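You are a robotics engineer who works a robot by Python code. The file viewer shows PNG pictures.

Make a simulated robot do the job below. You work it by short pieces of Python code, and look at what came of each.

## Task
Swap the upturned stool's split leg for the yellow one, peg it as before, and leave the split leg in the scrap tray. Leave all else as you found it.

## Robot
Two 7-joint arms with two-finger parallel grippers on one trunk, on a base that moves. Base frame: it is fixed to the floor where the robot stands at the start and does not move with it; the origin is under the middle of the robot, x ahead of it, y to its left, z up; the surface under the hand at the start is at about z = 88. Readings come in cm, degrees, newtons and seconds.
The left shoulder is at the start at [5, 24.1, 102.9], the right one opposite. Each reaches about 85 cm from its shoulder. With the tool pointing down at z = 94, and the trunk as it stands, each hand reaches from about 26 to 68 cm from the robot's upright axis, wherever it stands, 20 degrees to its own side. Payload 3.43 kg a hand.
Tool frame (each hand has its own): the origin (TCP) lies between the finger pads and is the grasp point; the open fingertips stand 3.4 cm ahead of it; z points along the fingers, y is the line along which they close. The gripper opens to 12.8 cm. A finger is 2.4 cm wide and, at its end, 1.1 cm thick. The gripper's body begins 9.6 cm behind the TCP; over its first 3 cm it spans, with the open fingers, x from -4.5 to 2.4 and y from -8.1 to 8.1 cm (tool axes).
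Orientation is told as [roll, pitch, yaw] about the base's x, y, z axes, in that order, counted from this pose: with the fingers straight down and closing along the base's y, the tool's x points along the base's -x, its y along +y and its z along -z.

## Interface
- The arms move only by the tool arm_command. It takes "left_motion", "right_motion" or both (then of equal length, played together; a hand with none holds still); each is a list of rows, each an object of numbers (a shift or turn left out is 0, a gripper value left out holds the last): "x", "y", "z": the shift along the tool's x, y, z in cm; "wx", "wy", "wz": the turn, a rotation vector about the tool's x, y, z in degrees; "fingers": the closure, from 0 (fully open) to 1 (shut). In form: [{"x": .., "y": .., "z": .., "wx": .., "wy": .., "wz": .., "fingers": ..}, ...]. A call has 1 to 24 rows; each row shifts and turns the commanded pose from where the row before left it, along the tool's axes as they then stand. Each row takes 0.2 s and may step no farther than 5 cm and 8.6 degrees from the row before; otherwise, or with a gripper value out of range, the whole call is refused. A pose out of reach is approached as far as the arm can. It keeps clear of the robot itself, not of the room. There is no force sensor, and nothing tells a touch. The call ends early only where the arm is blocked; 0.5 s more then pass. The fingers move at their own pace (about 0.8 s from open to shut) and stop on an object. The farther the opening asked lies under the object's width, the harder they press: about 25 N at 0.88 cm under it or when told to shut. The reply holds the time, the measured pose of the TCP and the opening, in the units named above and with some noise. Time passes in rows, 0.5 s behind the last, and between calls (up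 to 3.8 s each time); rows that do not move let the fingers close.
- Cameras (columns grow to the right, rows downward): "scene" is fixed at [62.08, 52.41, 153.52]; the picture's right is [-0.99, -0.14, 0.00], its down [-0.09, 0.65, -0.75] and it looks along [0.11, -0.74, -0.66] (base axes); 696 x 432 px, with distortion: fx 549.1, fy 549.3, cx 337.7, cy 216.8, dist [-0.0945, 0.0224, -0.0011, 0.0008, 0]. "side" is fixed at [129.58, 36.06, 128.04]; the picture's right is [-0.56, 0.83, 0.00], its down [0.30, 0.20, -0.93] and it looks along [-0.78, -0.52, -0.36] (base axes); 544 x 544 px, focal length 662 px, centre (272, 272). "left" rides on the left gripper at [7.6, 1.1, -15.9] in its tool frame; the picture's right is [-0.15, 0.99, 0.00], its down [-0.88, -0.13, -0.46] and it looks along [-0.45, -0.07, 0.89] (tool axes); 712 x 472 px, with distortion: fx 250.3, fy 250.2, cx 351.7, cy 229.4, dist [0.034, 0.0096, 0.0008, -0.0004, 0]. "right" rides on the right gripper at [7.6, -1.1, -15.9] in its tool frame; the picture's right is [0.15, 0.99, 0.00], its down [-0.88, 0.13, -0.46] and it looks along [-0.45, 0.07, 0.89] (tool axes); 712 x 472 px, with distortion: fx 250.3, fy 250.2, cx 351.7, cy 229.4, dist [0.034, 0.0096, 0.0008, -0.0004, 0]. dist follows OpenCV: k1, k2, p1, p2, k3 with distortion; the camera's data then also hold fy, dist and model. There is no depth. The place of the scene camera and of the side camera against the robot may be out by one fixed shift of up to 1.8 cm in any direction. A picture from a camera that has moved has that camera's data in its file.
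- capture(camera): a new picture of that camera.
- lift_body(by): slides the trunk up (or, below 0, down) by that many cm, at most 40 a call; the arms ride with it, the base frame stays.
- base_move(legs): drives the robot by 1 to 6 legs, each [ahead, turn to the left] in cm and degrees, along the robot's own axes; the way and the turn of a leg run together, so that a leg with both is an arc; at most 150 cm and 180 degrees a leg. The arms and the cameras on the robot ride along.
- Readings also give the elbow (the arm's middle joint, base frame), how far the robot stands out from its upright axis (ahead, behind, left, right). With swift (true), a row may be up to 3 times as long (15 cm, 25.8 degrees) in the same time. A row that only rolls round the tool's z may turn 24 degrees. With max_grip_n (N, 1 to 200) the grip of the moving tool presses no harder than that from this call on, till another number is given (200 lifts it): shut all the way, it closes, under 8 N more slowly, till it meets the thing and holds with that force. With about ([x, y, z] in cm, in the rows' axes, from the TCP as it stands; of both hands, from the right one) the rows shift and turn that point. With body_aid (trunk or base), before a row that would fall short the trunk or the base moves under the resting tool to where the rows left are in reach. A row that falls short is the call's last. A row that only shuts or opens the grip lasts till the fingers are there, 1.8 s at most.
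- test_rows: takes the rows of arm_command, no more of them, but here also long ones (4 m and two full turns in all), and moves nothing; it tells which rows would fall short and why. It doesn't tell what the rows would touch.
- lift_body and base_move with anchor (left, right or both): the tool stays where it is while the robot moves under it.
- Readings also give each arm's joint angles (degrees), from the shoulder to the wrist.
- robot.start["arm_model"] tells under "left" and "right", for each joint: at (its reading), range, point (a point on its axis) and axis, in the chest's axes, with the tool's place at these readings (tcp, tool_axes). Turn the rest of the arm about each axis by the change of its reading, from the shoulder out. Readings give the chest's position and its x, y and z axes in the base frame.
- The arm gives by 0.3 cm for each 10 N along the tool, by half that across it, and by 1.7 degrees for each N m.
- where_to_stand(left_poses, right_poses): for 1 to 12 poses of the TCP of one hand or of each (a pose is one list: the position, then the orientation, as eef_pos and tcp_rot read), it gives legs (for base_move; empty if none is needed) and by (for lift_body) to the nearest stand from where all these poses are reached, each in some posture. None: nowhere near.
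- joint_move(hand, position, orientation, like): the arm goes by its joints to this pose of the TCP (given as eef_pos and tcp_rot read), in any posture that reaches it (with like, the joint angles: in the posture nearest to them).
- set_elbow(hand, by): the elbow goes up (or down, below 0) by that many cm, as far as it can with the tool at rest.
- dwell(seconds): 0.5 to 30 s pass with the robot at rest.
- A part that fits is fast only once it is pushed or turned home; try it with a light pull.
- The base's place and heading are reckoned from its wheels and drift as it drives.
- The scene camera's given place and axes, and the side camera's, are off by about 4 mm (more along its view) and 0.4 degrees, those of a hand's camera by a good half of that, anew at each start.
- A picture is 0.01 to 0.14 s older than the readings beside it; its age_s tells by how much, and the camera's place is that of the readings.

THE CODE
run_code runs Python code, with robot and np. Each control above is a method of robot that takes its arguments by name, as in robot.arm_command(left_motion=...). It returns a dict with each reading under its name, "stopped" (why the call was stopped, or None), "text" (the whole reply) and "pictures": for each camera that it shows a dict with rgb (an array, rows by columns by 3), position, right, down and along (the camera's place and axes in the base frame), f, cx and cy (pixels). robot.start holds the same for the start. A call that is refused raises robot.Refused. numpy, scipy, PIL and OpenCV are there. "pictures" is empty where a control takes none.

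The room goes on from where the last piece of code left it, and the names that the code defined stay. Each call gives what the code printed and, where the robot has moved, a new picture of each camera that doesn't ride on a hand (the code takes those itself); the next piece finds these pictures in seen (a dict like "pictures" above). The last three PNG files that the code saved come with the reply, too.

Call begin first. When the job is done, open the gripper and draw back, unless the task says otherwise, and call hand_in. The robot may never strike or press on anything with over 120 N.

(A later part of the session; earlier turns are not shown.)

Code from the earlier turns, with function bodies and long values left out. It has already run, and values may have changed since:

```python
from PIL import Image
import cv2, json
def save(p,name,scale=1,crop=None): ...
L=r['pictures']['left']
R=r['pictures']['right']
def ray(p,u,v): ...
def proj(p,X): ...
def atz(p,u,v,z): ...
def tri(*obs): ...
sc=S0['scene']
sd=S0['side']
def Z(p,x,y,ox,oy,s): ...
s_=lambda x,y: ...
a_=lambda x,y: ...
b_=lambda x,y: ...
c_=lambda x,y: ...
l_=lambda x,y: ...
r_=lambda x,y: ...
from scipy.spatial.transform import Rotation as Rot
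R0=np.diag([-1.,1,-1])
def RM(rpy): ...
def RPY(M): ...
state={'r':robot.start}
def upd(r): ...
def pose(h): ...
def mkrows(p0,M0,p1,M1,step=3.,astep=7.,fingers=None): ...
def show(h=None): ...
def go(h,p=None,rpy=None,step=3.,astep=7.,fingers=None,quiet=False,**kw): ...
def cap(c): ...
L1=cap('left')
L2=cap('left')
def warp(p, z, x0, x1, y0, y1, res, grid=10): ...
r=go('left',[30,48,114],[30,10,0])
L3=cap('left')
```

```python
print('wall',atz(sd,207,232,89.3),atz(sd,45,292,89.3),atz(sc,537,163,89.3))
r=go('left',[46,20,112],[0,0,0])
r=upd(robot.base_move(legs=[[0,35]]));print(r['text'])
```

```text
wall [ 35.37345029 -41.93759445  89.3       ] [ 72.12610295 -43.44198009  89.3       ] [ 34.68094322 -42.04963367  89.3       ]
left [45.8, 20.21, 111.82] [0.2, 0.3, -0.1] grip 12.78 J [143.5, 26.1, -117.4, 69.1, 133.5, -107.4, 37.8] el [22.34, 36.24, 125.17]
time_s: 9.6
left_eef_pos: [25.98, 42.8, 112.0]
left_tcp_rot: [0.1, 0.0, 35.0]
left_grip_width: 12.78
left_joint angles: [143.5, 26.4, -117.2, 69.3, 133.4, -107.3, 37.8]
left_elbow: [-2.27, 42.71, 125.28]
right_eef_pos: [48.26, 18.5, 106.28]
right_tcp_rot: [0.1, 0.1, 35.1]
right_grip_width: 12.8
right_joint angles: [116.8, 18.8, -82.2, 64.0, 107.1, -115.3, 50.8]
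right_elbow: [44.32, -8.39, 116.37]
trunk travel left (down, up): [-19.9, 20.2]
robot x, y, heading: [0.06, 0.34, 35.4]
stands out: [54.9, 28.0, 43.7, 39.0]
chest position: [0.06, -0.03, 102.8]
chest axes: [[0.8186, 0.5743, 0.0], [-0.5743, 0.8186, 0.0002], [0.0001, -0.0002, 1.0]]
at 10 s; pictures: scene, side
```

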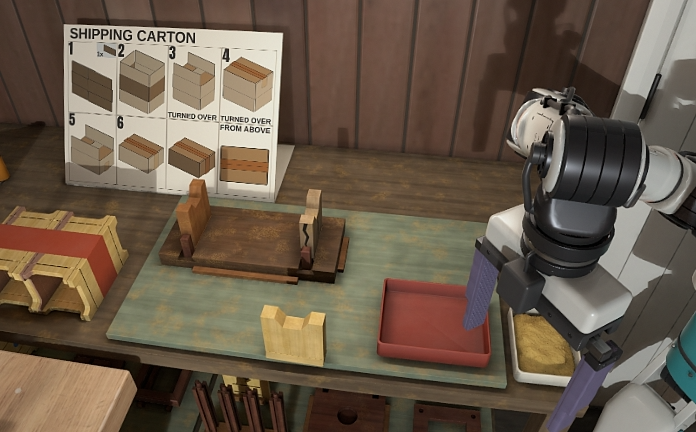

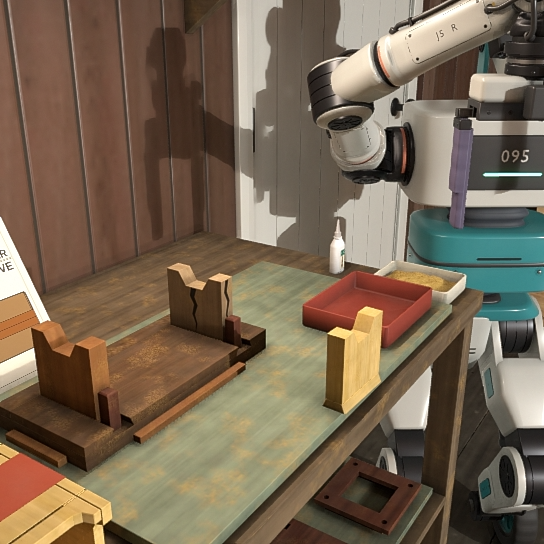

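```python
r=upd(robot.lift_body(by=10));show()
r=upd(robot.base_move(legs=[[0,37]]));print(r['text'])
L1=cap('left');save(L1,'a.png',1.5)
Image.fromarray(warp(L1,0,-70,110,-20,150,.2)).save('b.png')
```

```text
left [25.96, 42.91, 121.73] [0.1, 0.1, 35.0] grip 12.78 J [143.4, 26.6, -117.0, 69.6, 133.3, -107.3, 38.0] el [-2.47, 43.07, 135.11]
right [48.28, 18.47, 116.26] [0.1, 0.1, 35.1] grip 12.8 J [116.6, 18.9, -81.9, 64.1, 107.0, -115.3, 50.9] el [44.82, -8.15, 126.55]
time_s: 13.8
left_eef_pos: [-5.22, 49.87, 121.85]
left_tcp_rot: [0.1, 0.2, 72.1]
left_grip_width: 12.78
left_joint angles: [143.3, 26.5, -117.0, 69.4, 133.2, -107.4, 38.0]
left_elbow: [-27.44, 32.96, 135.14]
right_eef_pos: [27.26, 44.03, 116.32]
right_tcp_rot: [0.1, 0.0, 72.2]
right_grip_width: 12.8
right_joint angles: [116.7, 18.7, -81.9, 64.0, 106.9, -115.4, 50.9]
right_elbow: [40.17, 20.22, 126.68]
trunk travel left (down, up): [-30.0, 10.1]
robot x, y, heading: [-0.01, -0.15, 72.4]
stands out: [54.9, 28.0, 43.7, 38.9]
chest position: [0.01, -0.01, 112.81]
chest axes: [[0.3049, 0.9524, 0.0], [-0.9524, 0.3049, -0.0001], [-0.0001, 0.0, 1.0]]
at 14 s; pictures: scene, side, a.png, b.png
```

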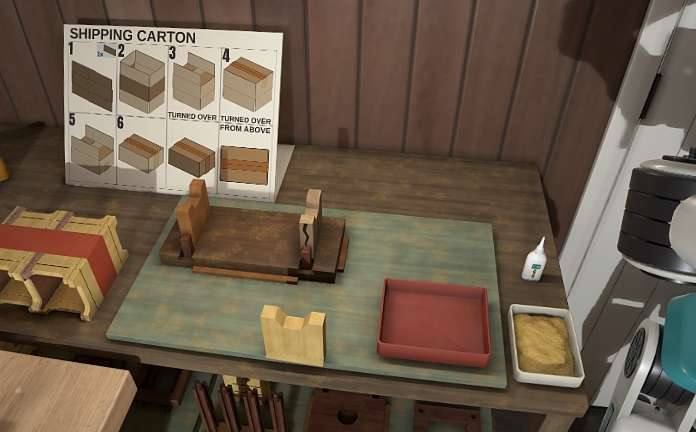

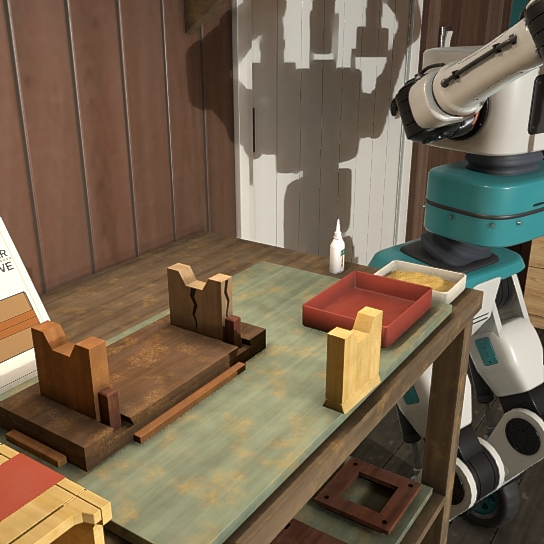

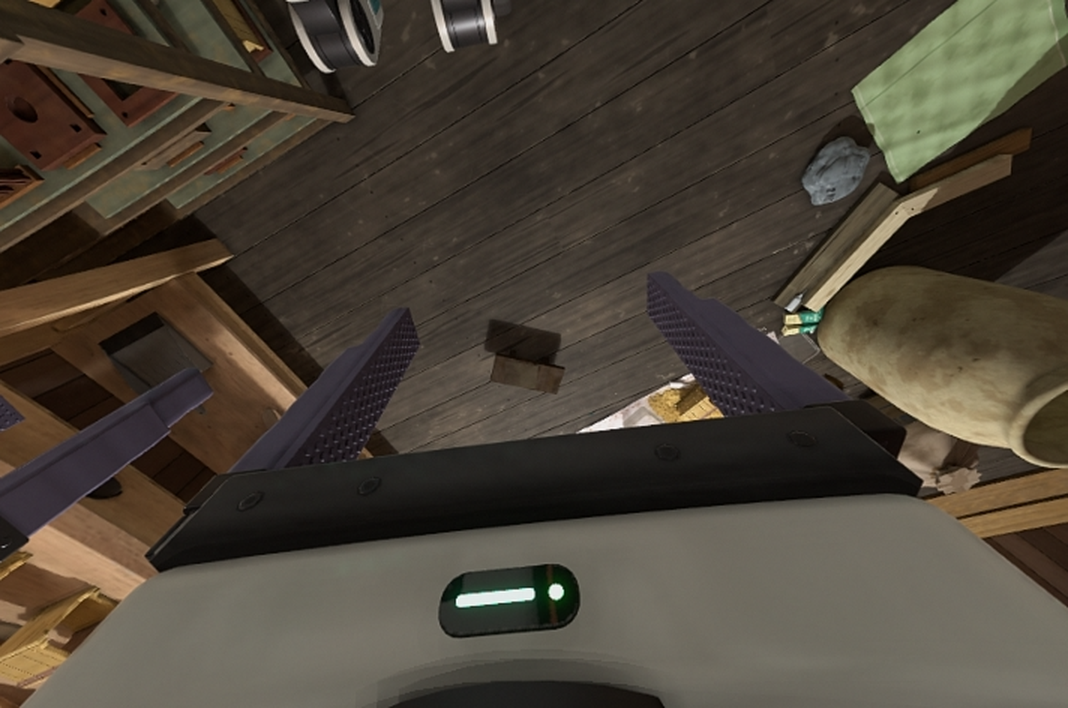

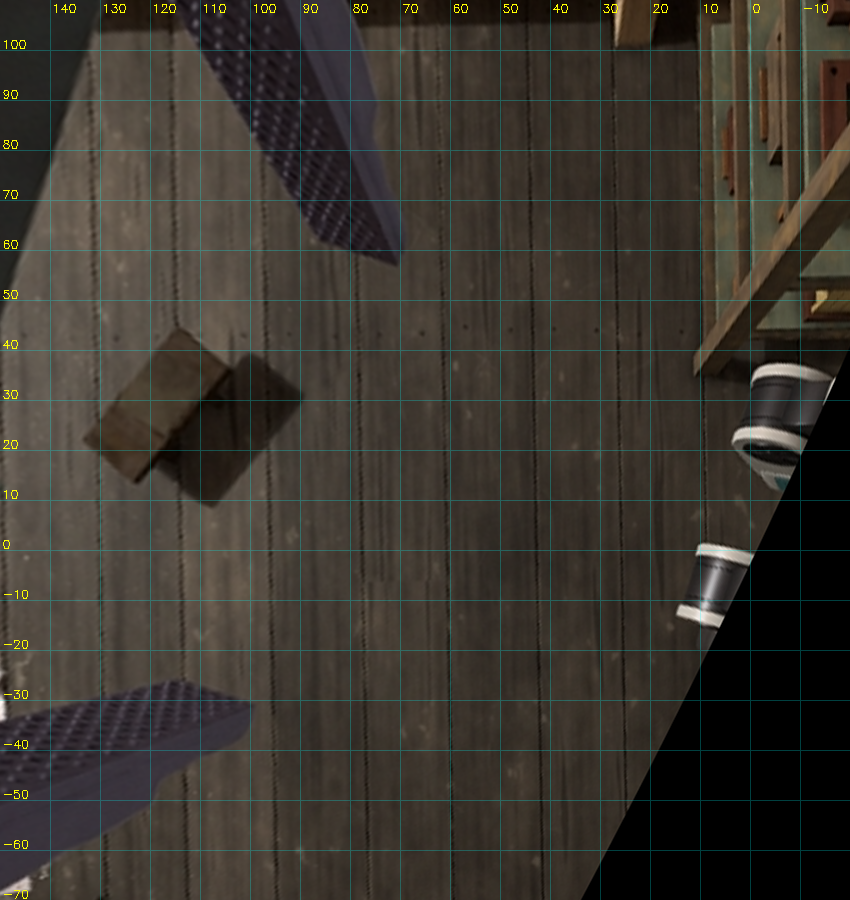

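```python
r=upd(robot.base_move(legs=[[60,0],[0,-85]]));print(r['text'])
L1=cap('left');save(L1,'a.png',1.5)
R1=cap('right');save(R1,'b.png',1.5)
```

```text
time_s: 20.9
left_eef_pos: [67.25, 66.0, 121.67]
left_tcp_rot: [0.1, 0.1, -13.9]
left_grip_width: 12.78
left_joint angles: [143.2, 26.6, -116.9, 69.5, 133.2, -107.4, 38.1]
left_elbow: [48.85, 87.17, 135.29]
right_eef_pos: [63.83, 33.21, 116.32]
right_tcp_rot: [0.0, 0.0, -13.7]
right_grip_width: 12.8
right_joint angles: [116.6, 18.8, -81.8, 64.1, 106.9, -115.4, 50.9]
right_elbow: [41.14, 18.55, 126.5]
trunk travel left (down, up): [-30.0, 10.1]
robot x, y, heading: [18.02, 57.23, -13.7]
stands out: [54.9, 28.0, 43.8, 39.0]
chest position: [18.09, 57.31, 112.91]
chest axes: [[0.9715, -0.2371, 0.0], [0.2371, 0.9715, -0.0003], [0.0, 0.0003, 1.0]]
at 21 s; pictures: scene, side, a.png, b.png
```

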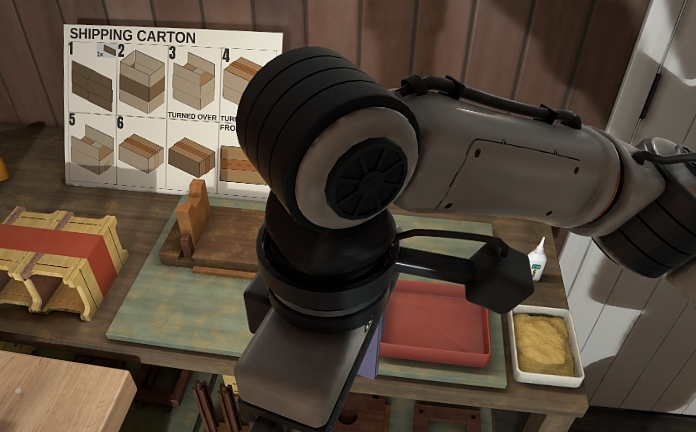

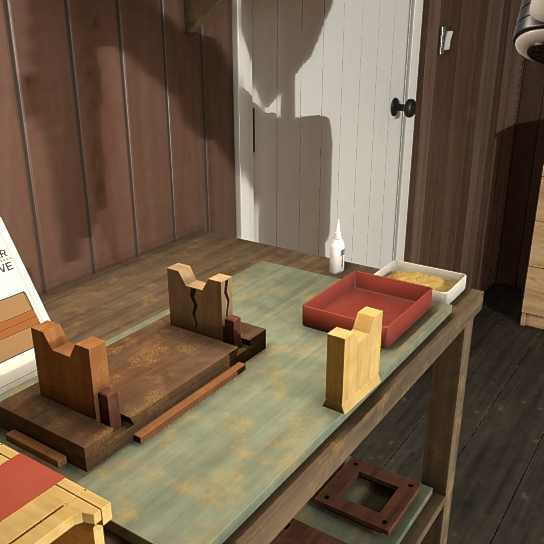

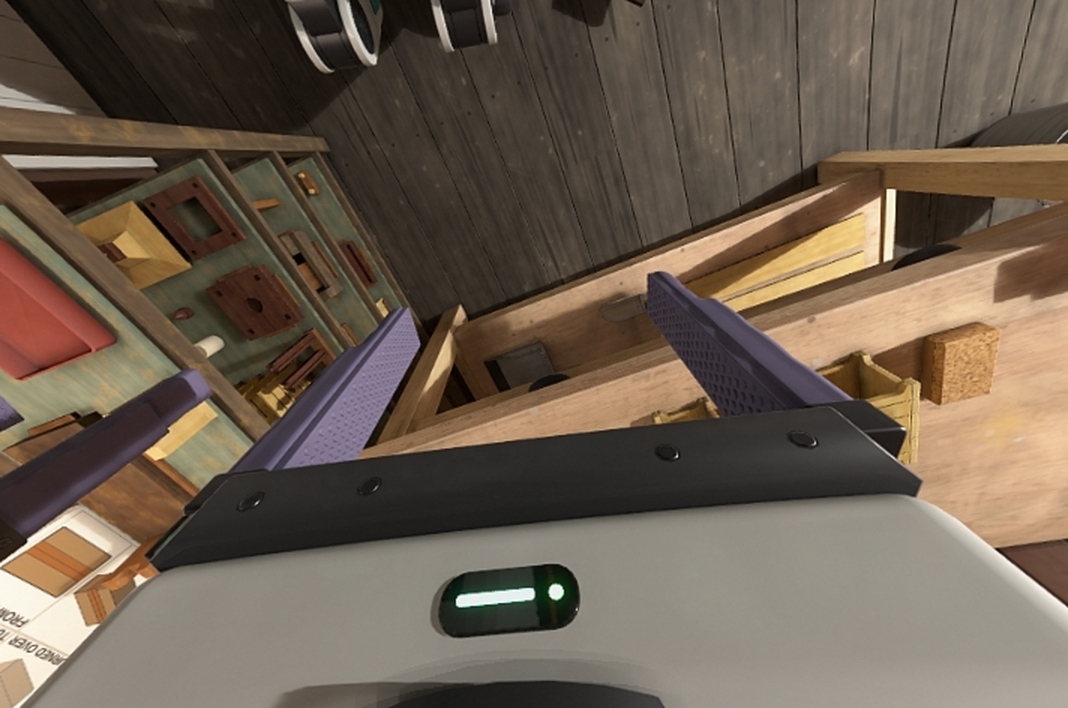

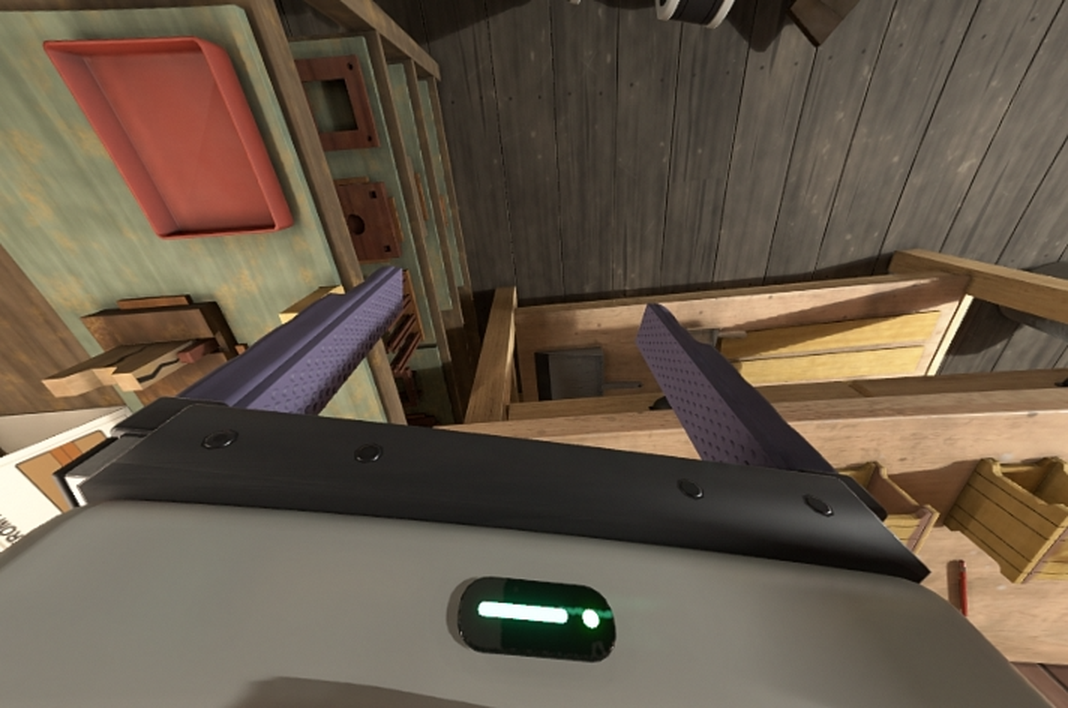

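```python
r=upd(robot.base_move(legs=[[34.5,0],[0,-59],[7,0]]));print(r['text'])
L1=cap('left');save(L1,'a.png',1.5)
R1=cap('right');save(R1,'b.png',1.5)
```

```text
time_s: 30.4
left_eef_pos: [93.28, 21.05, 121.85]
left_tcp_rot: [0.1, 0.0, -58.0]
left_grip_width: 12.78
left_joint angles: [143.2, 26.6, -116.8, 69.6, 133.1, -107.4, 38.2]
left_elbow: [94.79, 49.19, 135.18]
right_eef_pos: [67.94, 0.07, 116.29]
right_tcp_rot: [0.1, 0.0, -57.9]
right_grip_width: 12.8
right_joint angles: [116.5, 18.9, -81.7, 64.2, 106.9, -115.4, 51.0]
right_elbow: [41.47, 5.07, 126.51]
trunk travel left (down, up): [-30.0, 10.1]
robot x, y, heading: [51.89, 49.19, -58.2]
stands out: [54.8, 28.0, 43.8, 39.0]
chest position: [51.9, 49.29, 112.79]
chest axes: [[0.5316, -0.847, 0.0001], [0.847, 0.5316, 0.0], [0.0, 0.0001, 1.0]]
stopped in leg 2: the robot was blocked (the scanner: something stands in an arm's way); the commanded pose is now the measured one
at 30 s; pictures: scene, side, a.png, b.png
```

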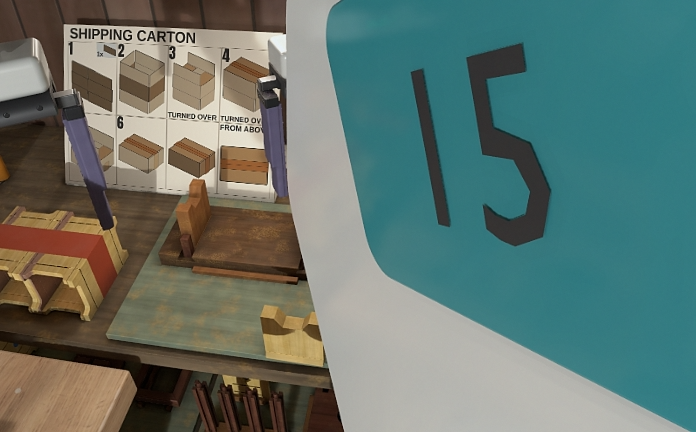

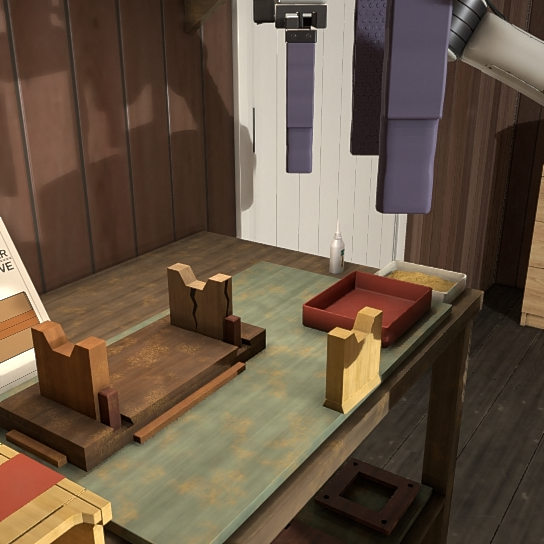

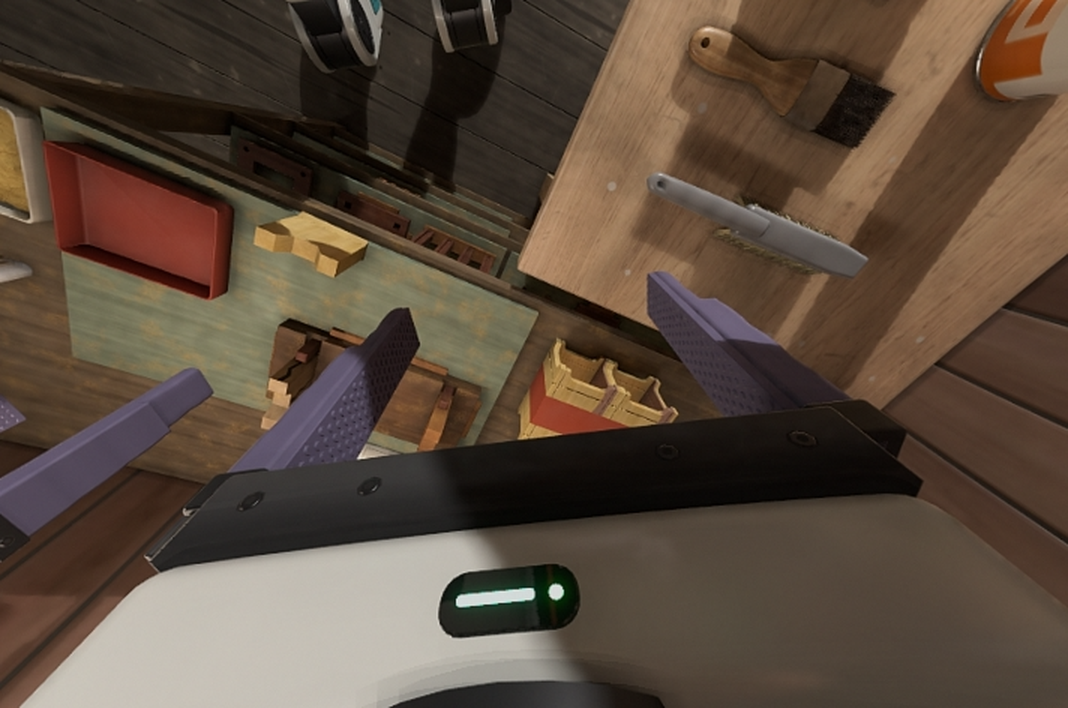

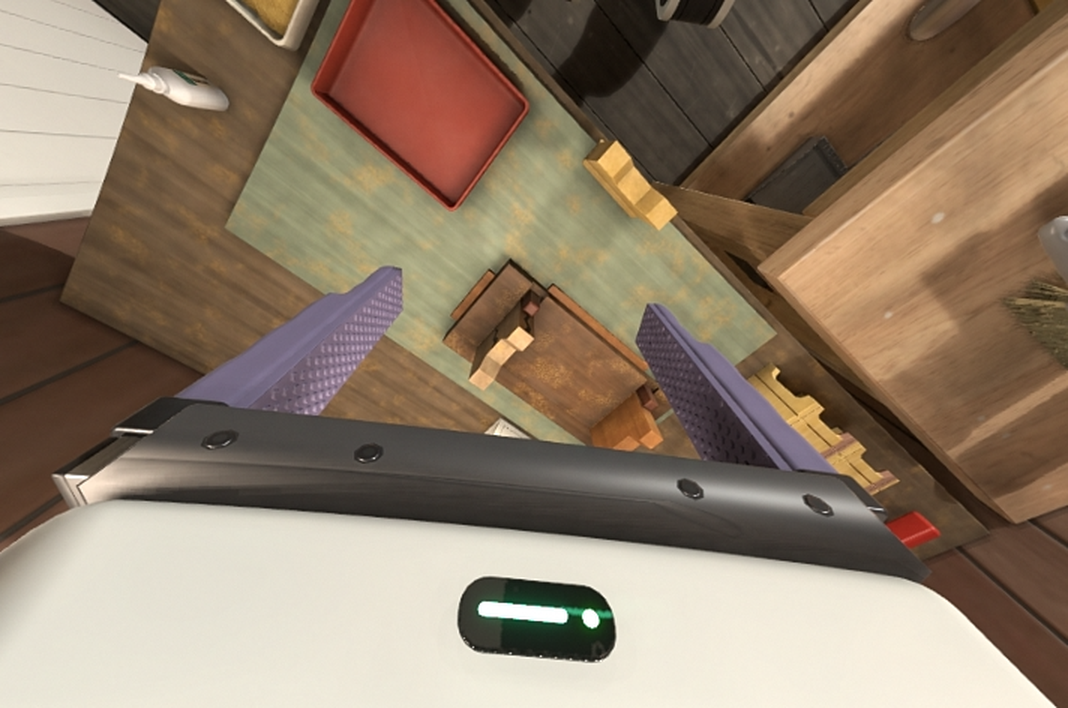

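```python
def test(h,p,rpy):
    p0,M0=pose(h);M1=RM(rpy) if np.ndim(rpy)==1 else rpy
    rows=mkrows(p0,M0,np.array(p,float),M1,5,8.5)
    print(robot.test_rows(**{h+'_motion':rows[:24]})['text'])
test('left',[92,10,122],[0,-80,-90])
r=go('left',[92,10,122],[0,-80,-90])
L1=cap('left');Image.fromarray(L1['rgb'][::-1,::-1]).resize((1068,708)).save('a.png')
```

```text
every row is in reach
left [91.87, 10.2, 121.8] [-0.3, -79.8, -89.7] grip 12.78 J [134.3, 60.4, -113.4, 123.1, 51.5, -29.3, 66.4] el [103.9, 61.01, 124.26]
at 33 s; pictures: scene, side, a.png
```

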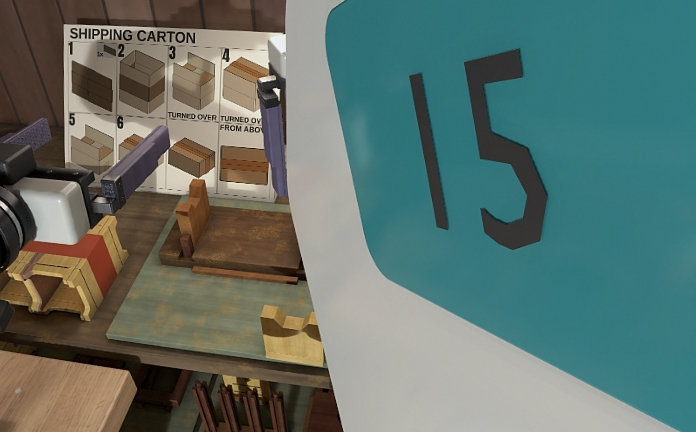

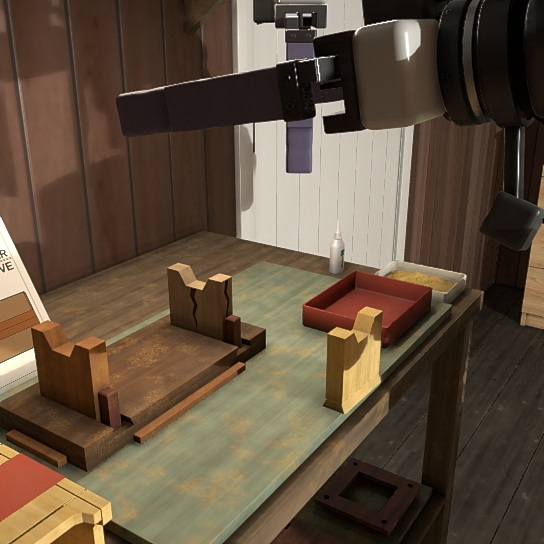

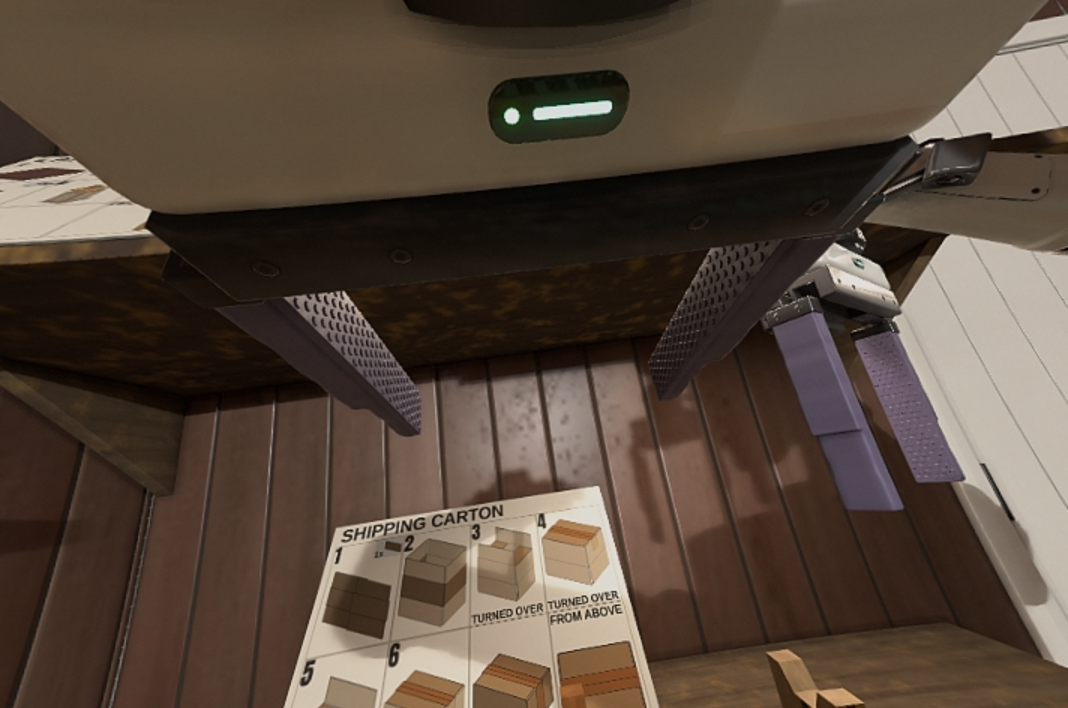

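```python
def F(p,x,y,s=1.5): return (p,711-(x/s-.5),471-(y/s-.5))
def aty(p,u,v,y):
    o,w=ray(p,u,v);return o+w*(y-o[1])/w[1]
for q in [(500,357),(250,392),(630,338)]: print('wall/shelf',aty(*F(L1,*q),-42.5))
print('table/wall',atz(*F(L1,800,638),88))
La=L1
r=go('left',[92,8,114],[0,-80,-90])
L1=cap('left');Image.fromarray(L1['rgb'][::-1,::-1]).resize((1068,708)).save('a.png')
for z in (138,140,142): print(z,atz(*F(La,100,260),z),atz(*F(La,5,268),z),atz(*F(La,1020,148),z))
```

```text
wall/shelf [ 95.38373167 -42.5        140.35810856]
wall/shelf [140.92534878 -42.5        139.76974943]
wall/shelf [ 69.35287617 -42.5        140.80789806]
table/wall [ 53.97330112 -42.96712477  88.        ]
left [92.07, 7.83, 114.17] [-0.3, -79.9, -89.6] grip 12.78 J [115.8, 59.5, -108.6, 123.9, 26.4, -30.1, 80.1] el [105.24, 58.16, 119.85]
138 [122.82630621  -0.34284469 138.        ] [128.78765867  -0.60341836 138.        ] [ 48.77370725   1.07220539 138.        ]
140 [125.69718283  -2.97021134 140.        ] [132.22927271  -3.25573223 140.        ] [ 44.55481853  -1.41968495 140.        ]
142 [128.56805944  -5.59757799 142.        ] [135.67088675  -5.9080461  142.        ] [ 40.3359298   -3.91157529 142.        ]
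at 34 s; pictures: scene, side, a.png
```

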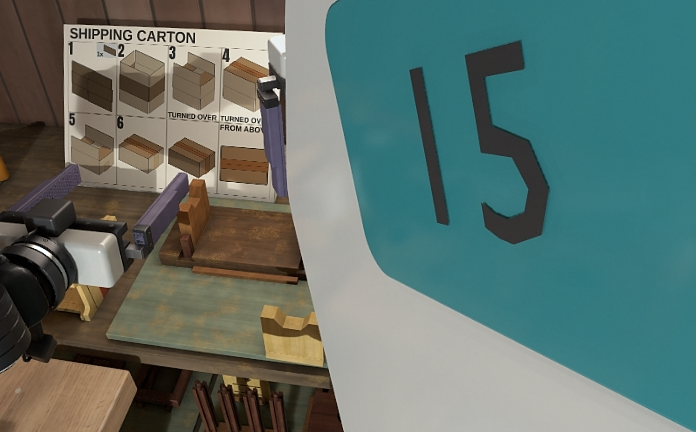

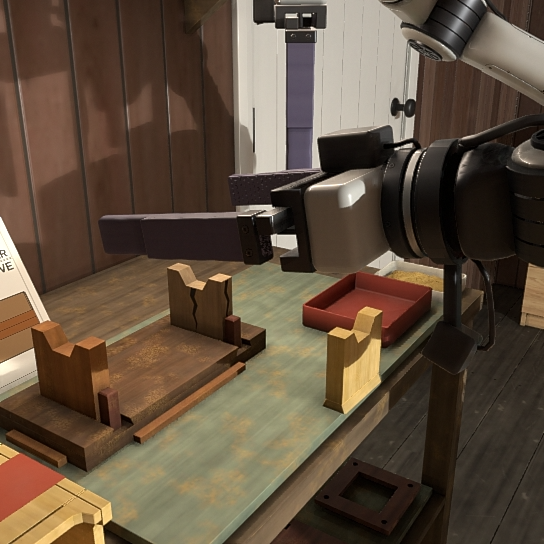

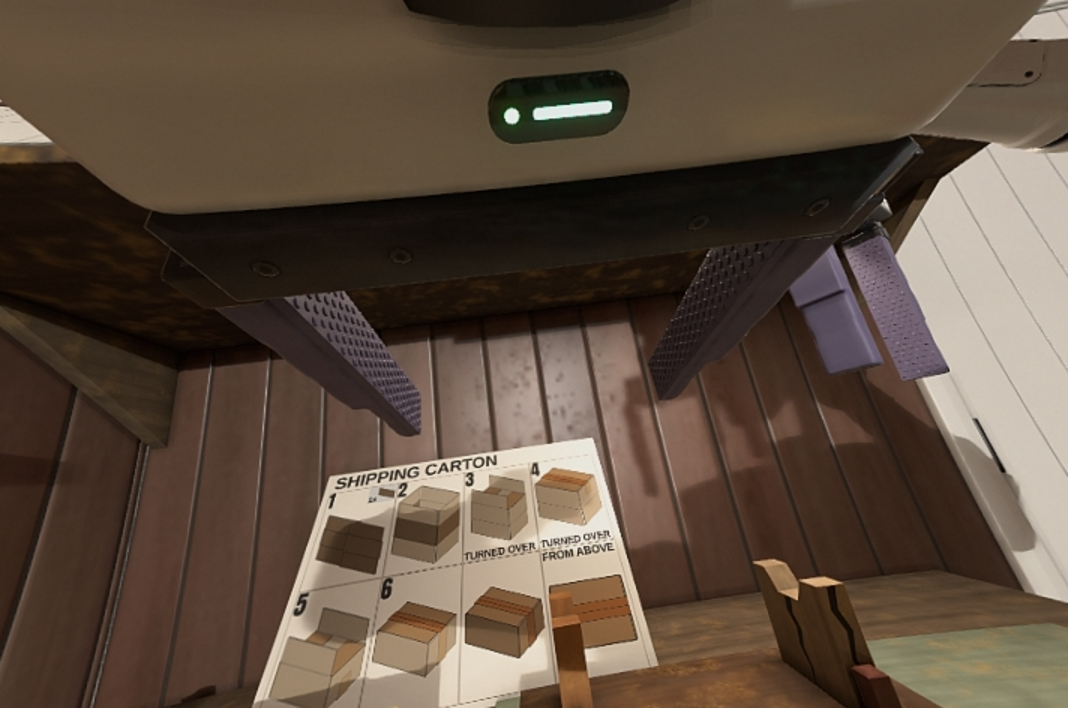

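```python
go('right',[65,6,115.5],[0,0,-58])
go('right',[63,6,111],[0,0,-58])
go('left',[93,18,116],[0,-25,-70])
r=upd(robot.lift_body(by=-6));print(r['text'])
```

```text
right [64.73, 6.13, 115.46] [-0.1, -0.2, -57.9] grip 12.8 J [124.8, 26.5, -90.7, 83.8, 120.1, -107.3, 61.9] el [36.21, 5.79, 129.08]
right [63.16, 5.84, 111.03] [0.0, 0.0, -57.9] grip 12.8 J [124.2, 31.7, -95.7, 93.1, 119.8, -100.7, 62.8] el [34.15, 5.08, 128.08]
left [92.93, 18.05, 115.75] [0.1, -25.3, -70.1] grip 12.78 J [146.4, 41.1, -116.9, 102.0, 115.2, -76.8, 41.9] el [98.66, 55.68, 132.87]
time_s: 39.9
left_eef_pos: [93.01, 18.06, 109.89]
left_tcp_rot: [0.2, -25.4, -70.1]
left_grip_width: 12.78
left_joint angles: [147.4, 40.8, -118.2, 102.0, 115.8, -76.0, 41.5]
left_elbow: [98.47, 55.83, 127.37]
right_eef_pos: [63.2, 6.04, 105.17]
right_tcp_rot: [0.0, -0.1, -57.7]
right_grip_width: 12.8
right_joint angles: [125.0, 31.6, -96.5, 93.1, 120.4, -100.3, 62.5]
right_elbow: [34.16, 5.43, 122.37]
trunk travel left (down, up): [-24.0, 16.1]
robot x, y, heading: [51.89, 49.19, -58.2]
stands out: [52.2, 28.0, 50.2, 45.0]
chest position: [51.9, 49.29, 106.67]
chest axes: [[0.5316, -0.847, 0.0002], [0.847, 0.5316, 0.0], [-0.0001, 0.0002, 1.0]]
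at 40 s; pictures: scene, side
```

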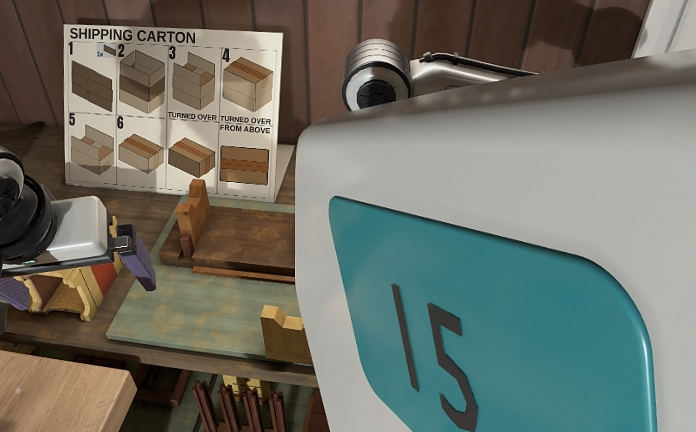

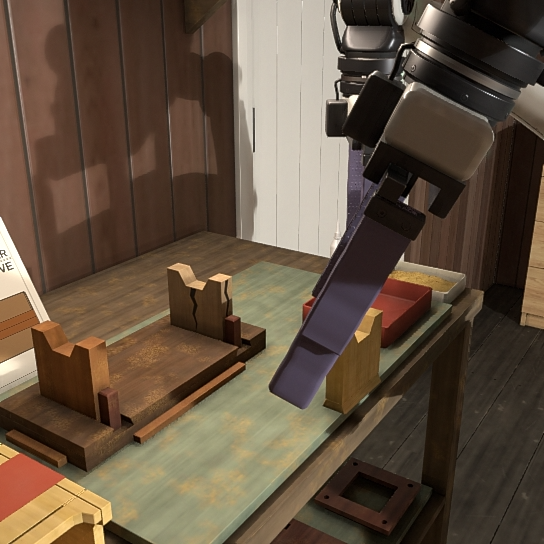

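```python
r=upd(robot.base_move(legs=[[0,-14],[7,0]]));print(r['text'])
L1=cap('left');R1=cap('right')
def fl(p,name,s=1.5,crop=None):
    im=Image.fromarray(np.ascontiguousarray(p['rgb'][::-1,::-1]))
    if crop: im=im.crop(crop)
    im.resize((int(im.width*s),int(im.height*s)),Image.LANCZOS).save(name)
fl(L1,'a.png');fl(R1,'b.png')
```

```text
time_s: 42.0
left_eef_pos: [86.24, 2.25, 109.77]
left_tcp_rot: [0.1, -25.4, -84.3]
left_grip_width: 12.78
left_joint angles: [147.3, 40.8, -118.1, 102.0, 115.7, -76.0, 41.5]
left_elbow: [100.68, 37.85, 126.69]
right_eef_pos: [54.37, -2.09, 104.94]
right_tcp_rot: [0.0, 0.0, -72.0]
right_grip_width: 12.8
right_joint angles: [124.8, 31.6, -96.5, 93.1, 120.3, -100.3, 62.5]
right_elbow: [25.79, 4.2, 122.57]
trunk travel left (down, up): [-23.9, 16.2]
robot x, y, heading: [54.0, 42.68, -72.2]
stands out: [52.3, 28.0, 50.2, 45.0]
chest position: [54.06, 42.72, 106.88]
chest axes: [[0.3076, -0.9515, -0.0004], [0.9515, 0.3076, 0.0], [0.0001, -0.0004, 1.0]]
at 42 s; pictures: scene, side, a.png, b.png
```

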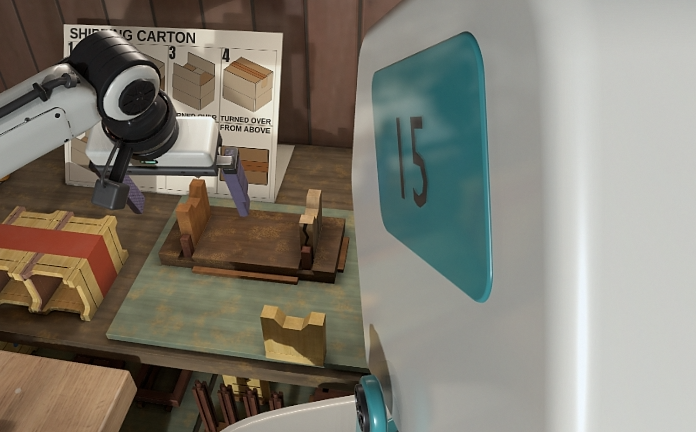

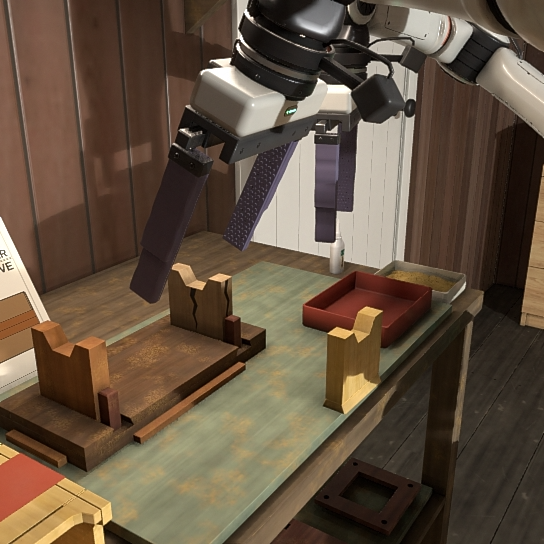

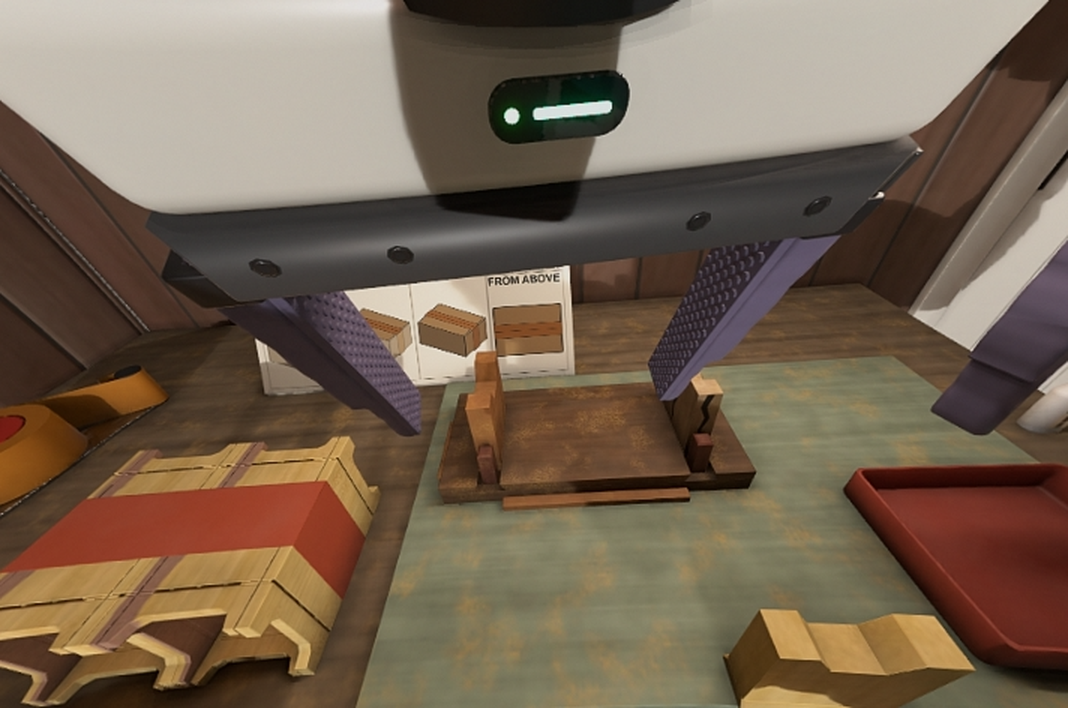

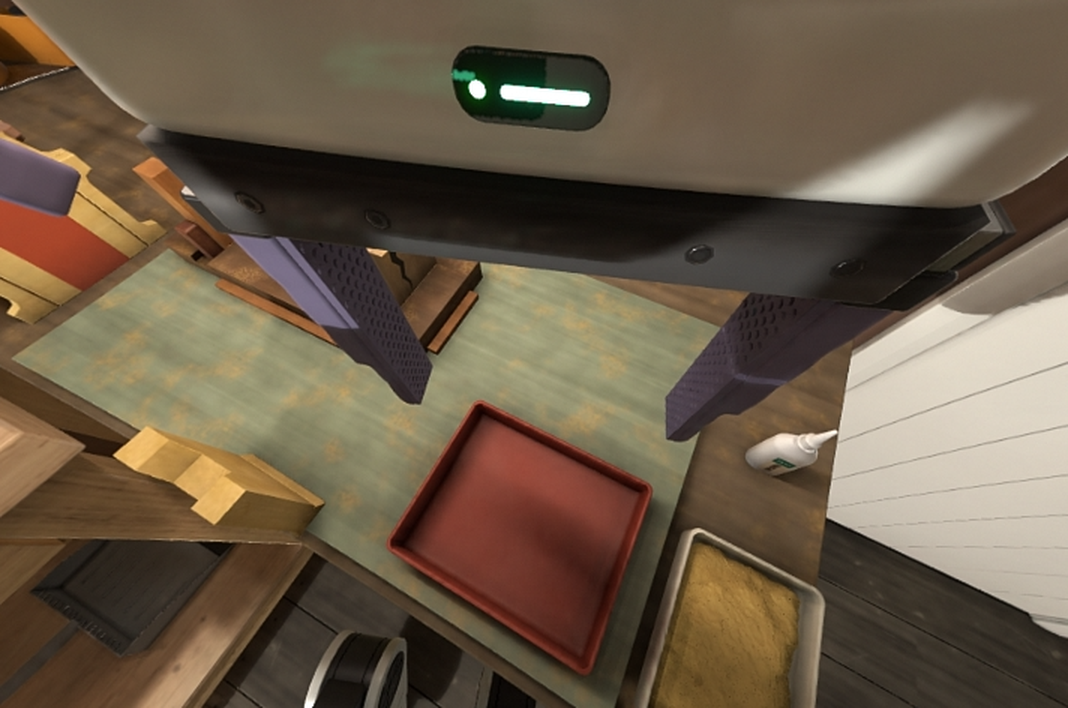

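```python
go('right',[46,0,106],[0,0,-90])
V={}
go('left',[75,-7,105],[0,0,-90]);V[1]=cap('left');fl(V[1],'a.png',4,(230,190,490,440))
go('left',[75,-10,103],[0,-30,-90]);V[2]=cap('left');fl(V[2],'b.png',4,(230,190,490,440))
fl(V[2],'c.png')
```

```text
right [46.28, 0.08, 106.14] [0.0, 0.0, -90.3] grip 12.8 J [130.3, 45.9, -97.1, 104.7, 122.9, -104.0, 79.3] el [18.18, 7.4, 121.52]
left [74.77, -6.84, 104.99] [0.1, 0.1, -90.2] grip 12.78 J [124.5, 2.9, -113.2, 51.1, 129.2, -97.2, 25.5] el [86.06, 20.61, 123.68]
left [75.22, -10.08, 103.08] [-0.2, -30.1, -89.7] grip 12.78 J [133.5, 17.0, -119.5, 87.7, 111.0, -58.3, 46.0] el [92.72, 26.13, 126.9]
at 46 s; pictures: scene, side, a.png, b.png, c.png
```

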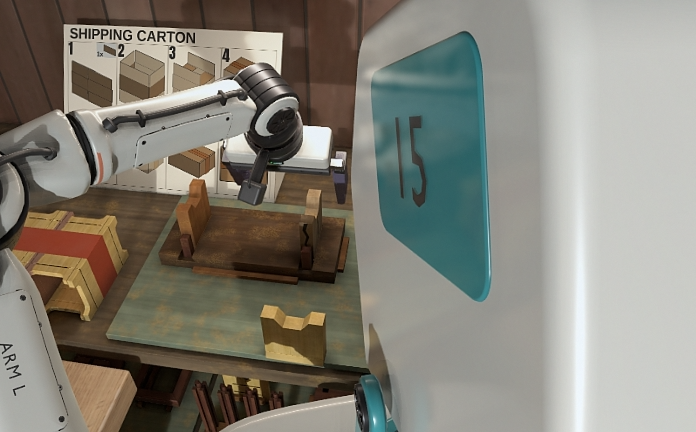

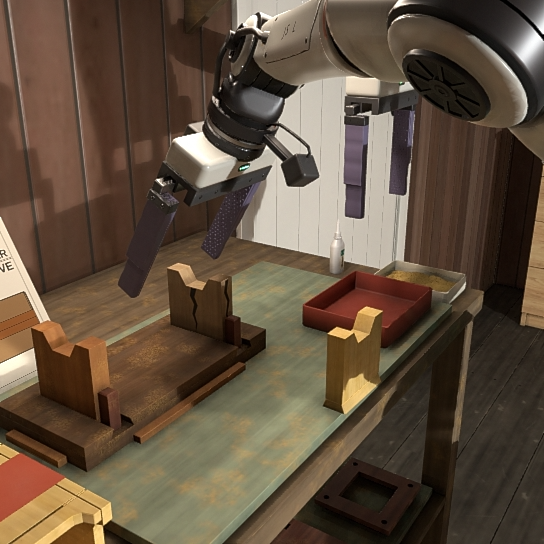

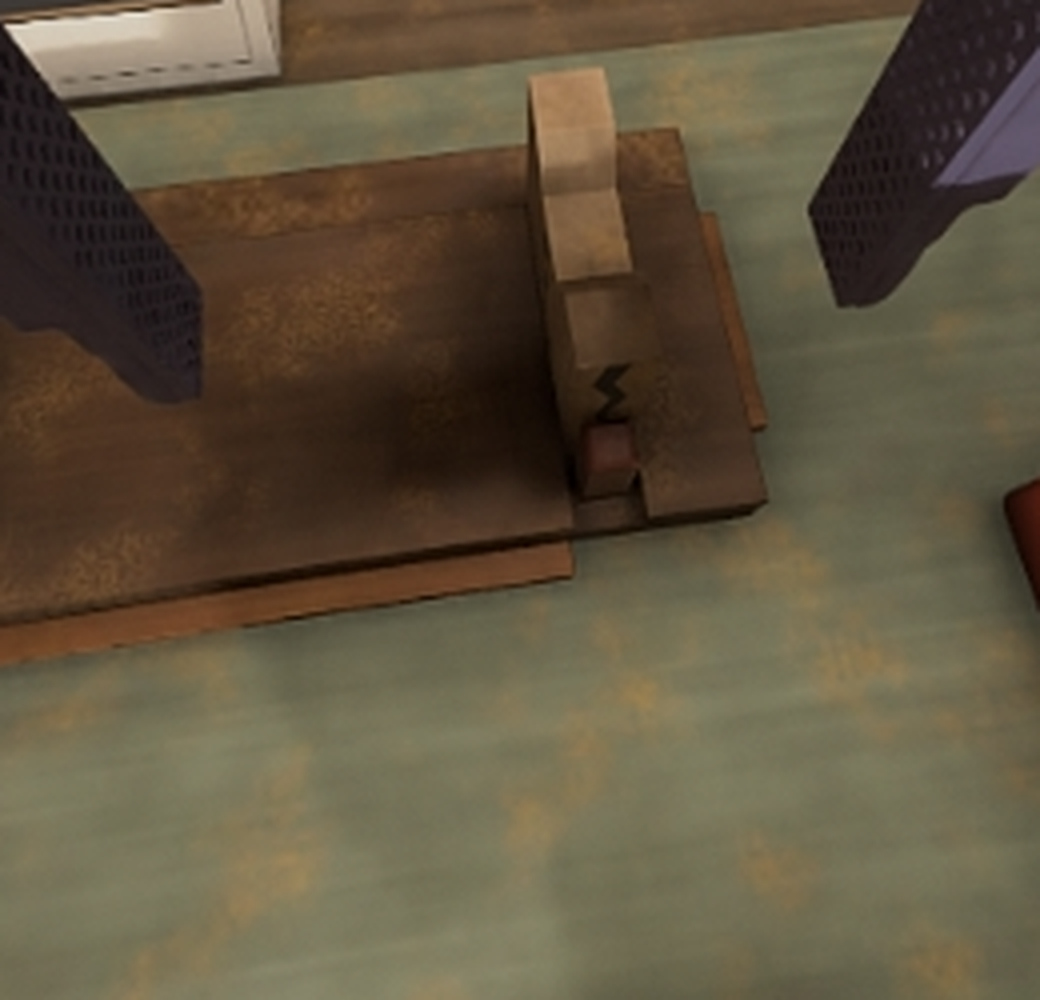

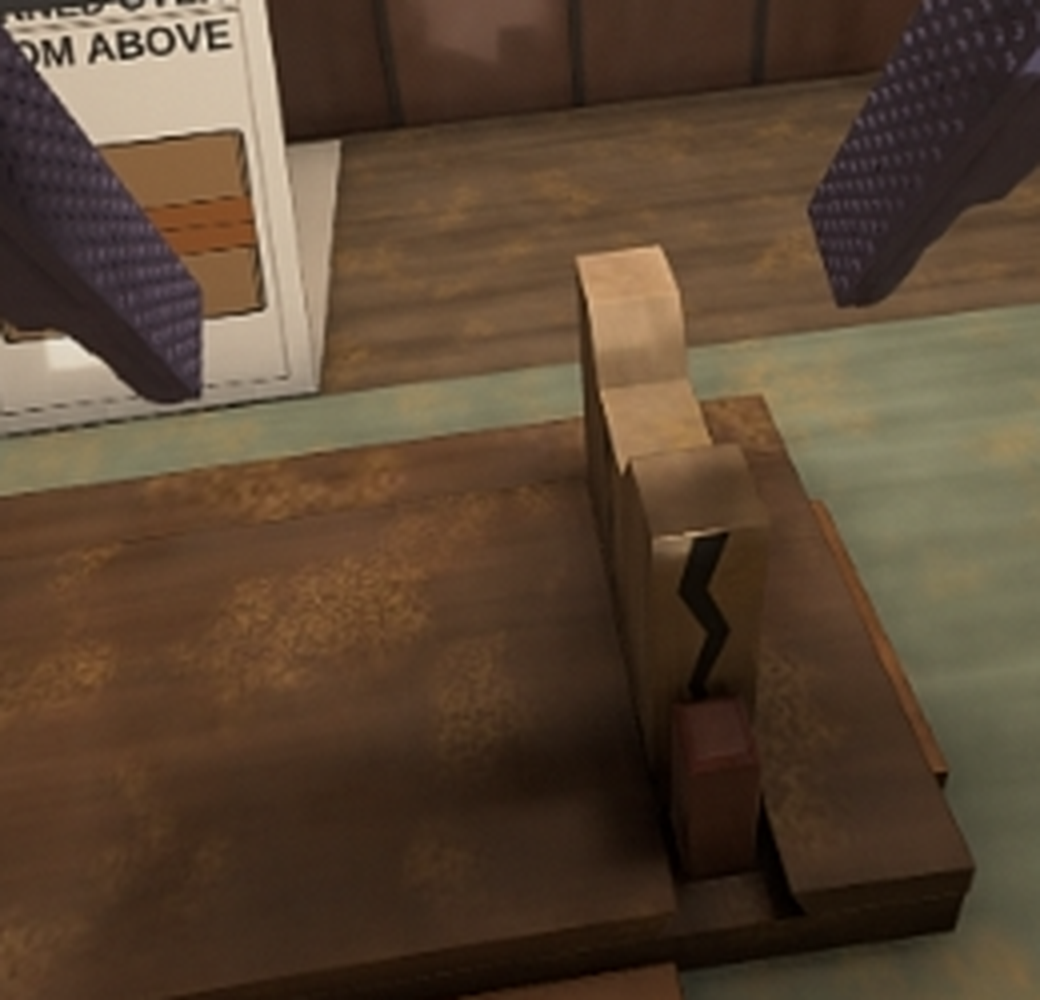

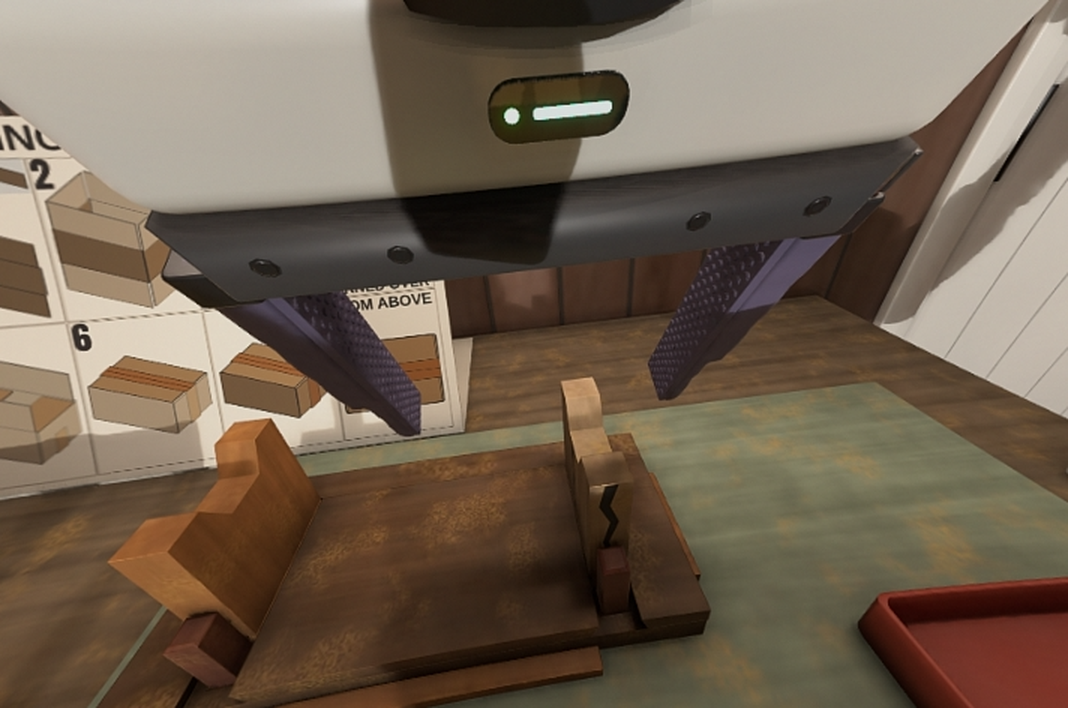

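```python
def G(p,x,y,s=4,o=(230,190)): return (p,711-(o[0]+x/s-.5),471-(o[1]+y/s-.5))
pts=dict(leg_pm=((529,77),(576,257)),leg_mm=((604,68),(659,246)),leg_pp=((577,367),(652,537)),leg_mp=((659,359),(768,527)),
 seat_mm=((678,128),(763,395)),seat_mp=((767,500),(974,868)),seat_mp_b=((755,514),(954,930)),
 gr_m=((649,517),(796,894)),gr_p=((574,528),(672,912)),peg=((610,447),(716,735)),pegb_p=((585,497),(684,878)),pegb_m=((630,491),(755,868)))
for k,(a,b) in pts.items(): print(k,*tri(G(V[1],*a),G(V[2],*b)))
```

```text
leg_pm [ 73.52 -13.77  99.48] [0.0, 0.0]
leg_mm [ 71.58 -13.75  99.5 ] [0.02, 0.02]
leg_pp [73.64 -5.9  99.51] [0.0, 0.0]
leg_mp [71.76 -5.84 99.42] [0.02, 0.02]
seat_mm [ 68.03 -15.95  92.13] [0.05, 0.05]
seat_mp [68.25 -3.64 92.08] [0.01, 0.01]
seat_mp_b [68.06 -3.75 89.29] [0.06, 0.06]
gr_m [71.61 -3.63 92.2 ] [0.04, 0.04]
gr_p [73.8  -3.66 92.19] [0.04, 0.04]
peg [72.7  -5.06 95.03] [0.0, 0.0]
pegb_p [73.26 -4.68 90.94] [0.06, 0.06]
pegb_m [71.89 -4.65 90.93] [0.02, 0.02]
at 46 s; pictures: none, as the robot has not moved
```

```python
go('left',[72.6,-11.5,102],[0,-42,-90])
go('left',[72.6,-12.5,98.5],[0,-42,-90]);V[3]=cap('left');fl(V[3],'a.png',4,(230,220,490,470))
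go('left',[72.6,-12,103],[0,-20,-90])
go('left',[72.6,-11,99],[0,0,-90]);V[4]=cap('left');fl(V[4],'b.png',4,(230,220,490,470))
go('left',[72.6,-9,105],[0,0,-90])
go('left',[72,6,104],[0,0,-90]);V[5]=cap('left');fl(V[5],'c.png',4,(230,220,490,470))
```

```text
left [72.53, -11.55, 101.91] [0.4, -42.0, -90.6] grip 12.78 J [136.7, 13.9, -125.3, 97.0, 95.3, -44.2, 64.7] el [90.79, 26.65, 128.31]
left [72.51, -12.47, 98.46] [-0.2, -41.8, -89.7] grip 12.78 J [132.5, 12.9, -126.6, 97.1, 89.0, -42.1, 69.9] el [90.83, 24.98, 126.53]
left [72.75, -11.81, 103.0] [0.0, -20.2, -89.9] grip 12.78 J [126.4, 7.5, -114.5, 68.2, 118.5, -72.0, 36.3] el [88.12, 21.85, 124.45]
left [72.35, -11.07, 99.06] [0.1, 0.4, -90.1] grip 12.78 J [114.7, -6.5, -113.4, 37.2, 125.2, -95.3, 22.1] el [81.89, 17.15, 118.89]
left [72.88, -8.86, 105.1] [-0.2, -0.4, -90.0] grip 12.78 J [121.5, -3.6, -111.8, 40.7, 127.9, -99.3, 23.5] el [83.1, 18.66, 122.6]
left [71.92, 5.85, 103.95] [0.1, -0.1, -89.9] grip 12.78 J [136.4, 18.5, -110.7, 92.7, 133.1, -86.4, 46.8] el [92.87, 27.75, 127.94]
at 53 s; pictures: scene, side, a.png, b.png, c.png
```

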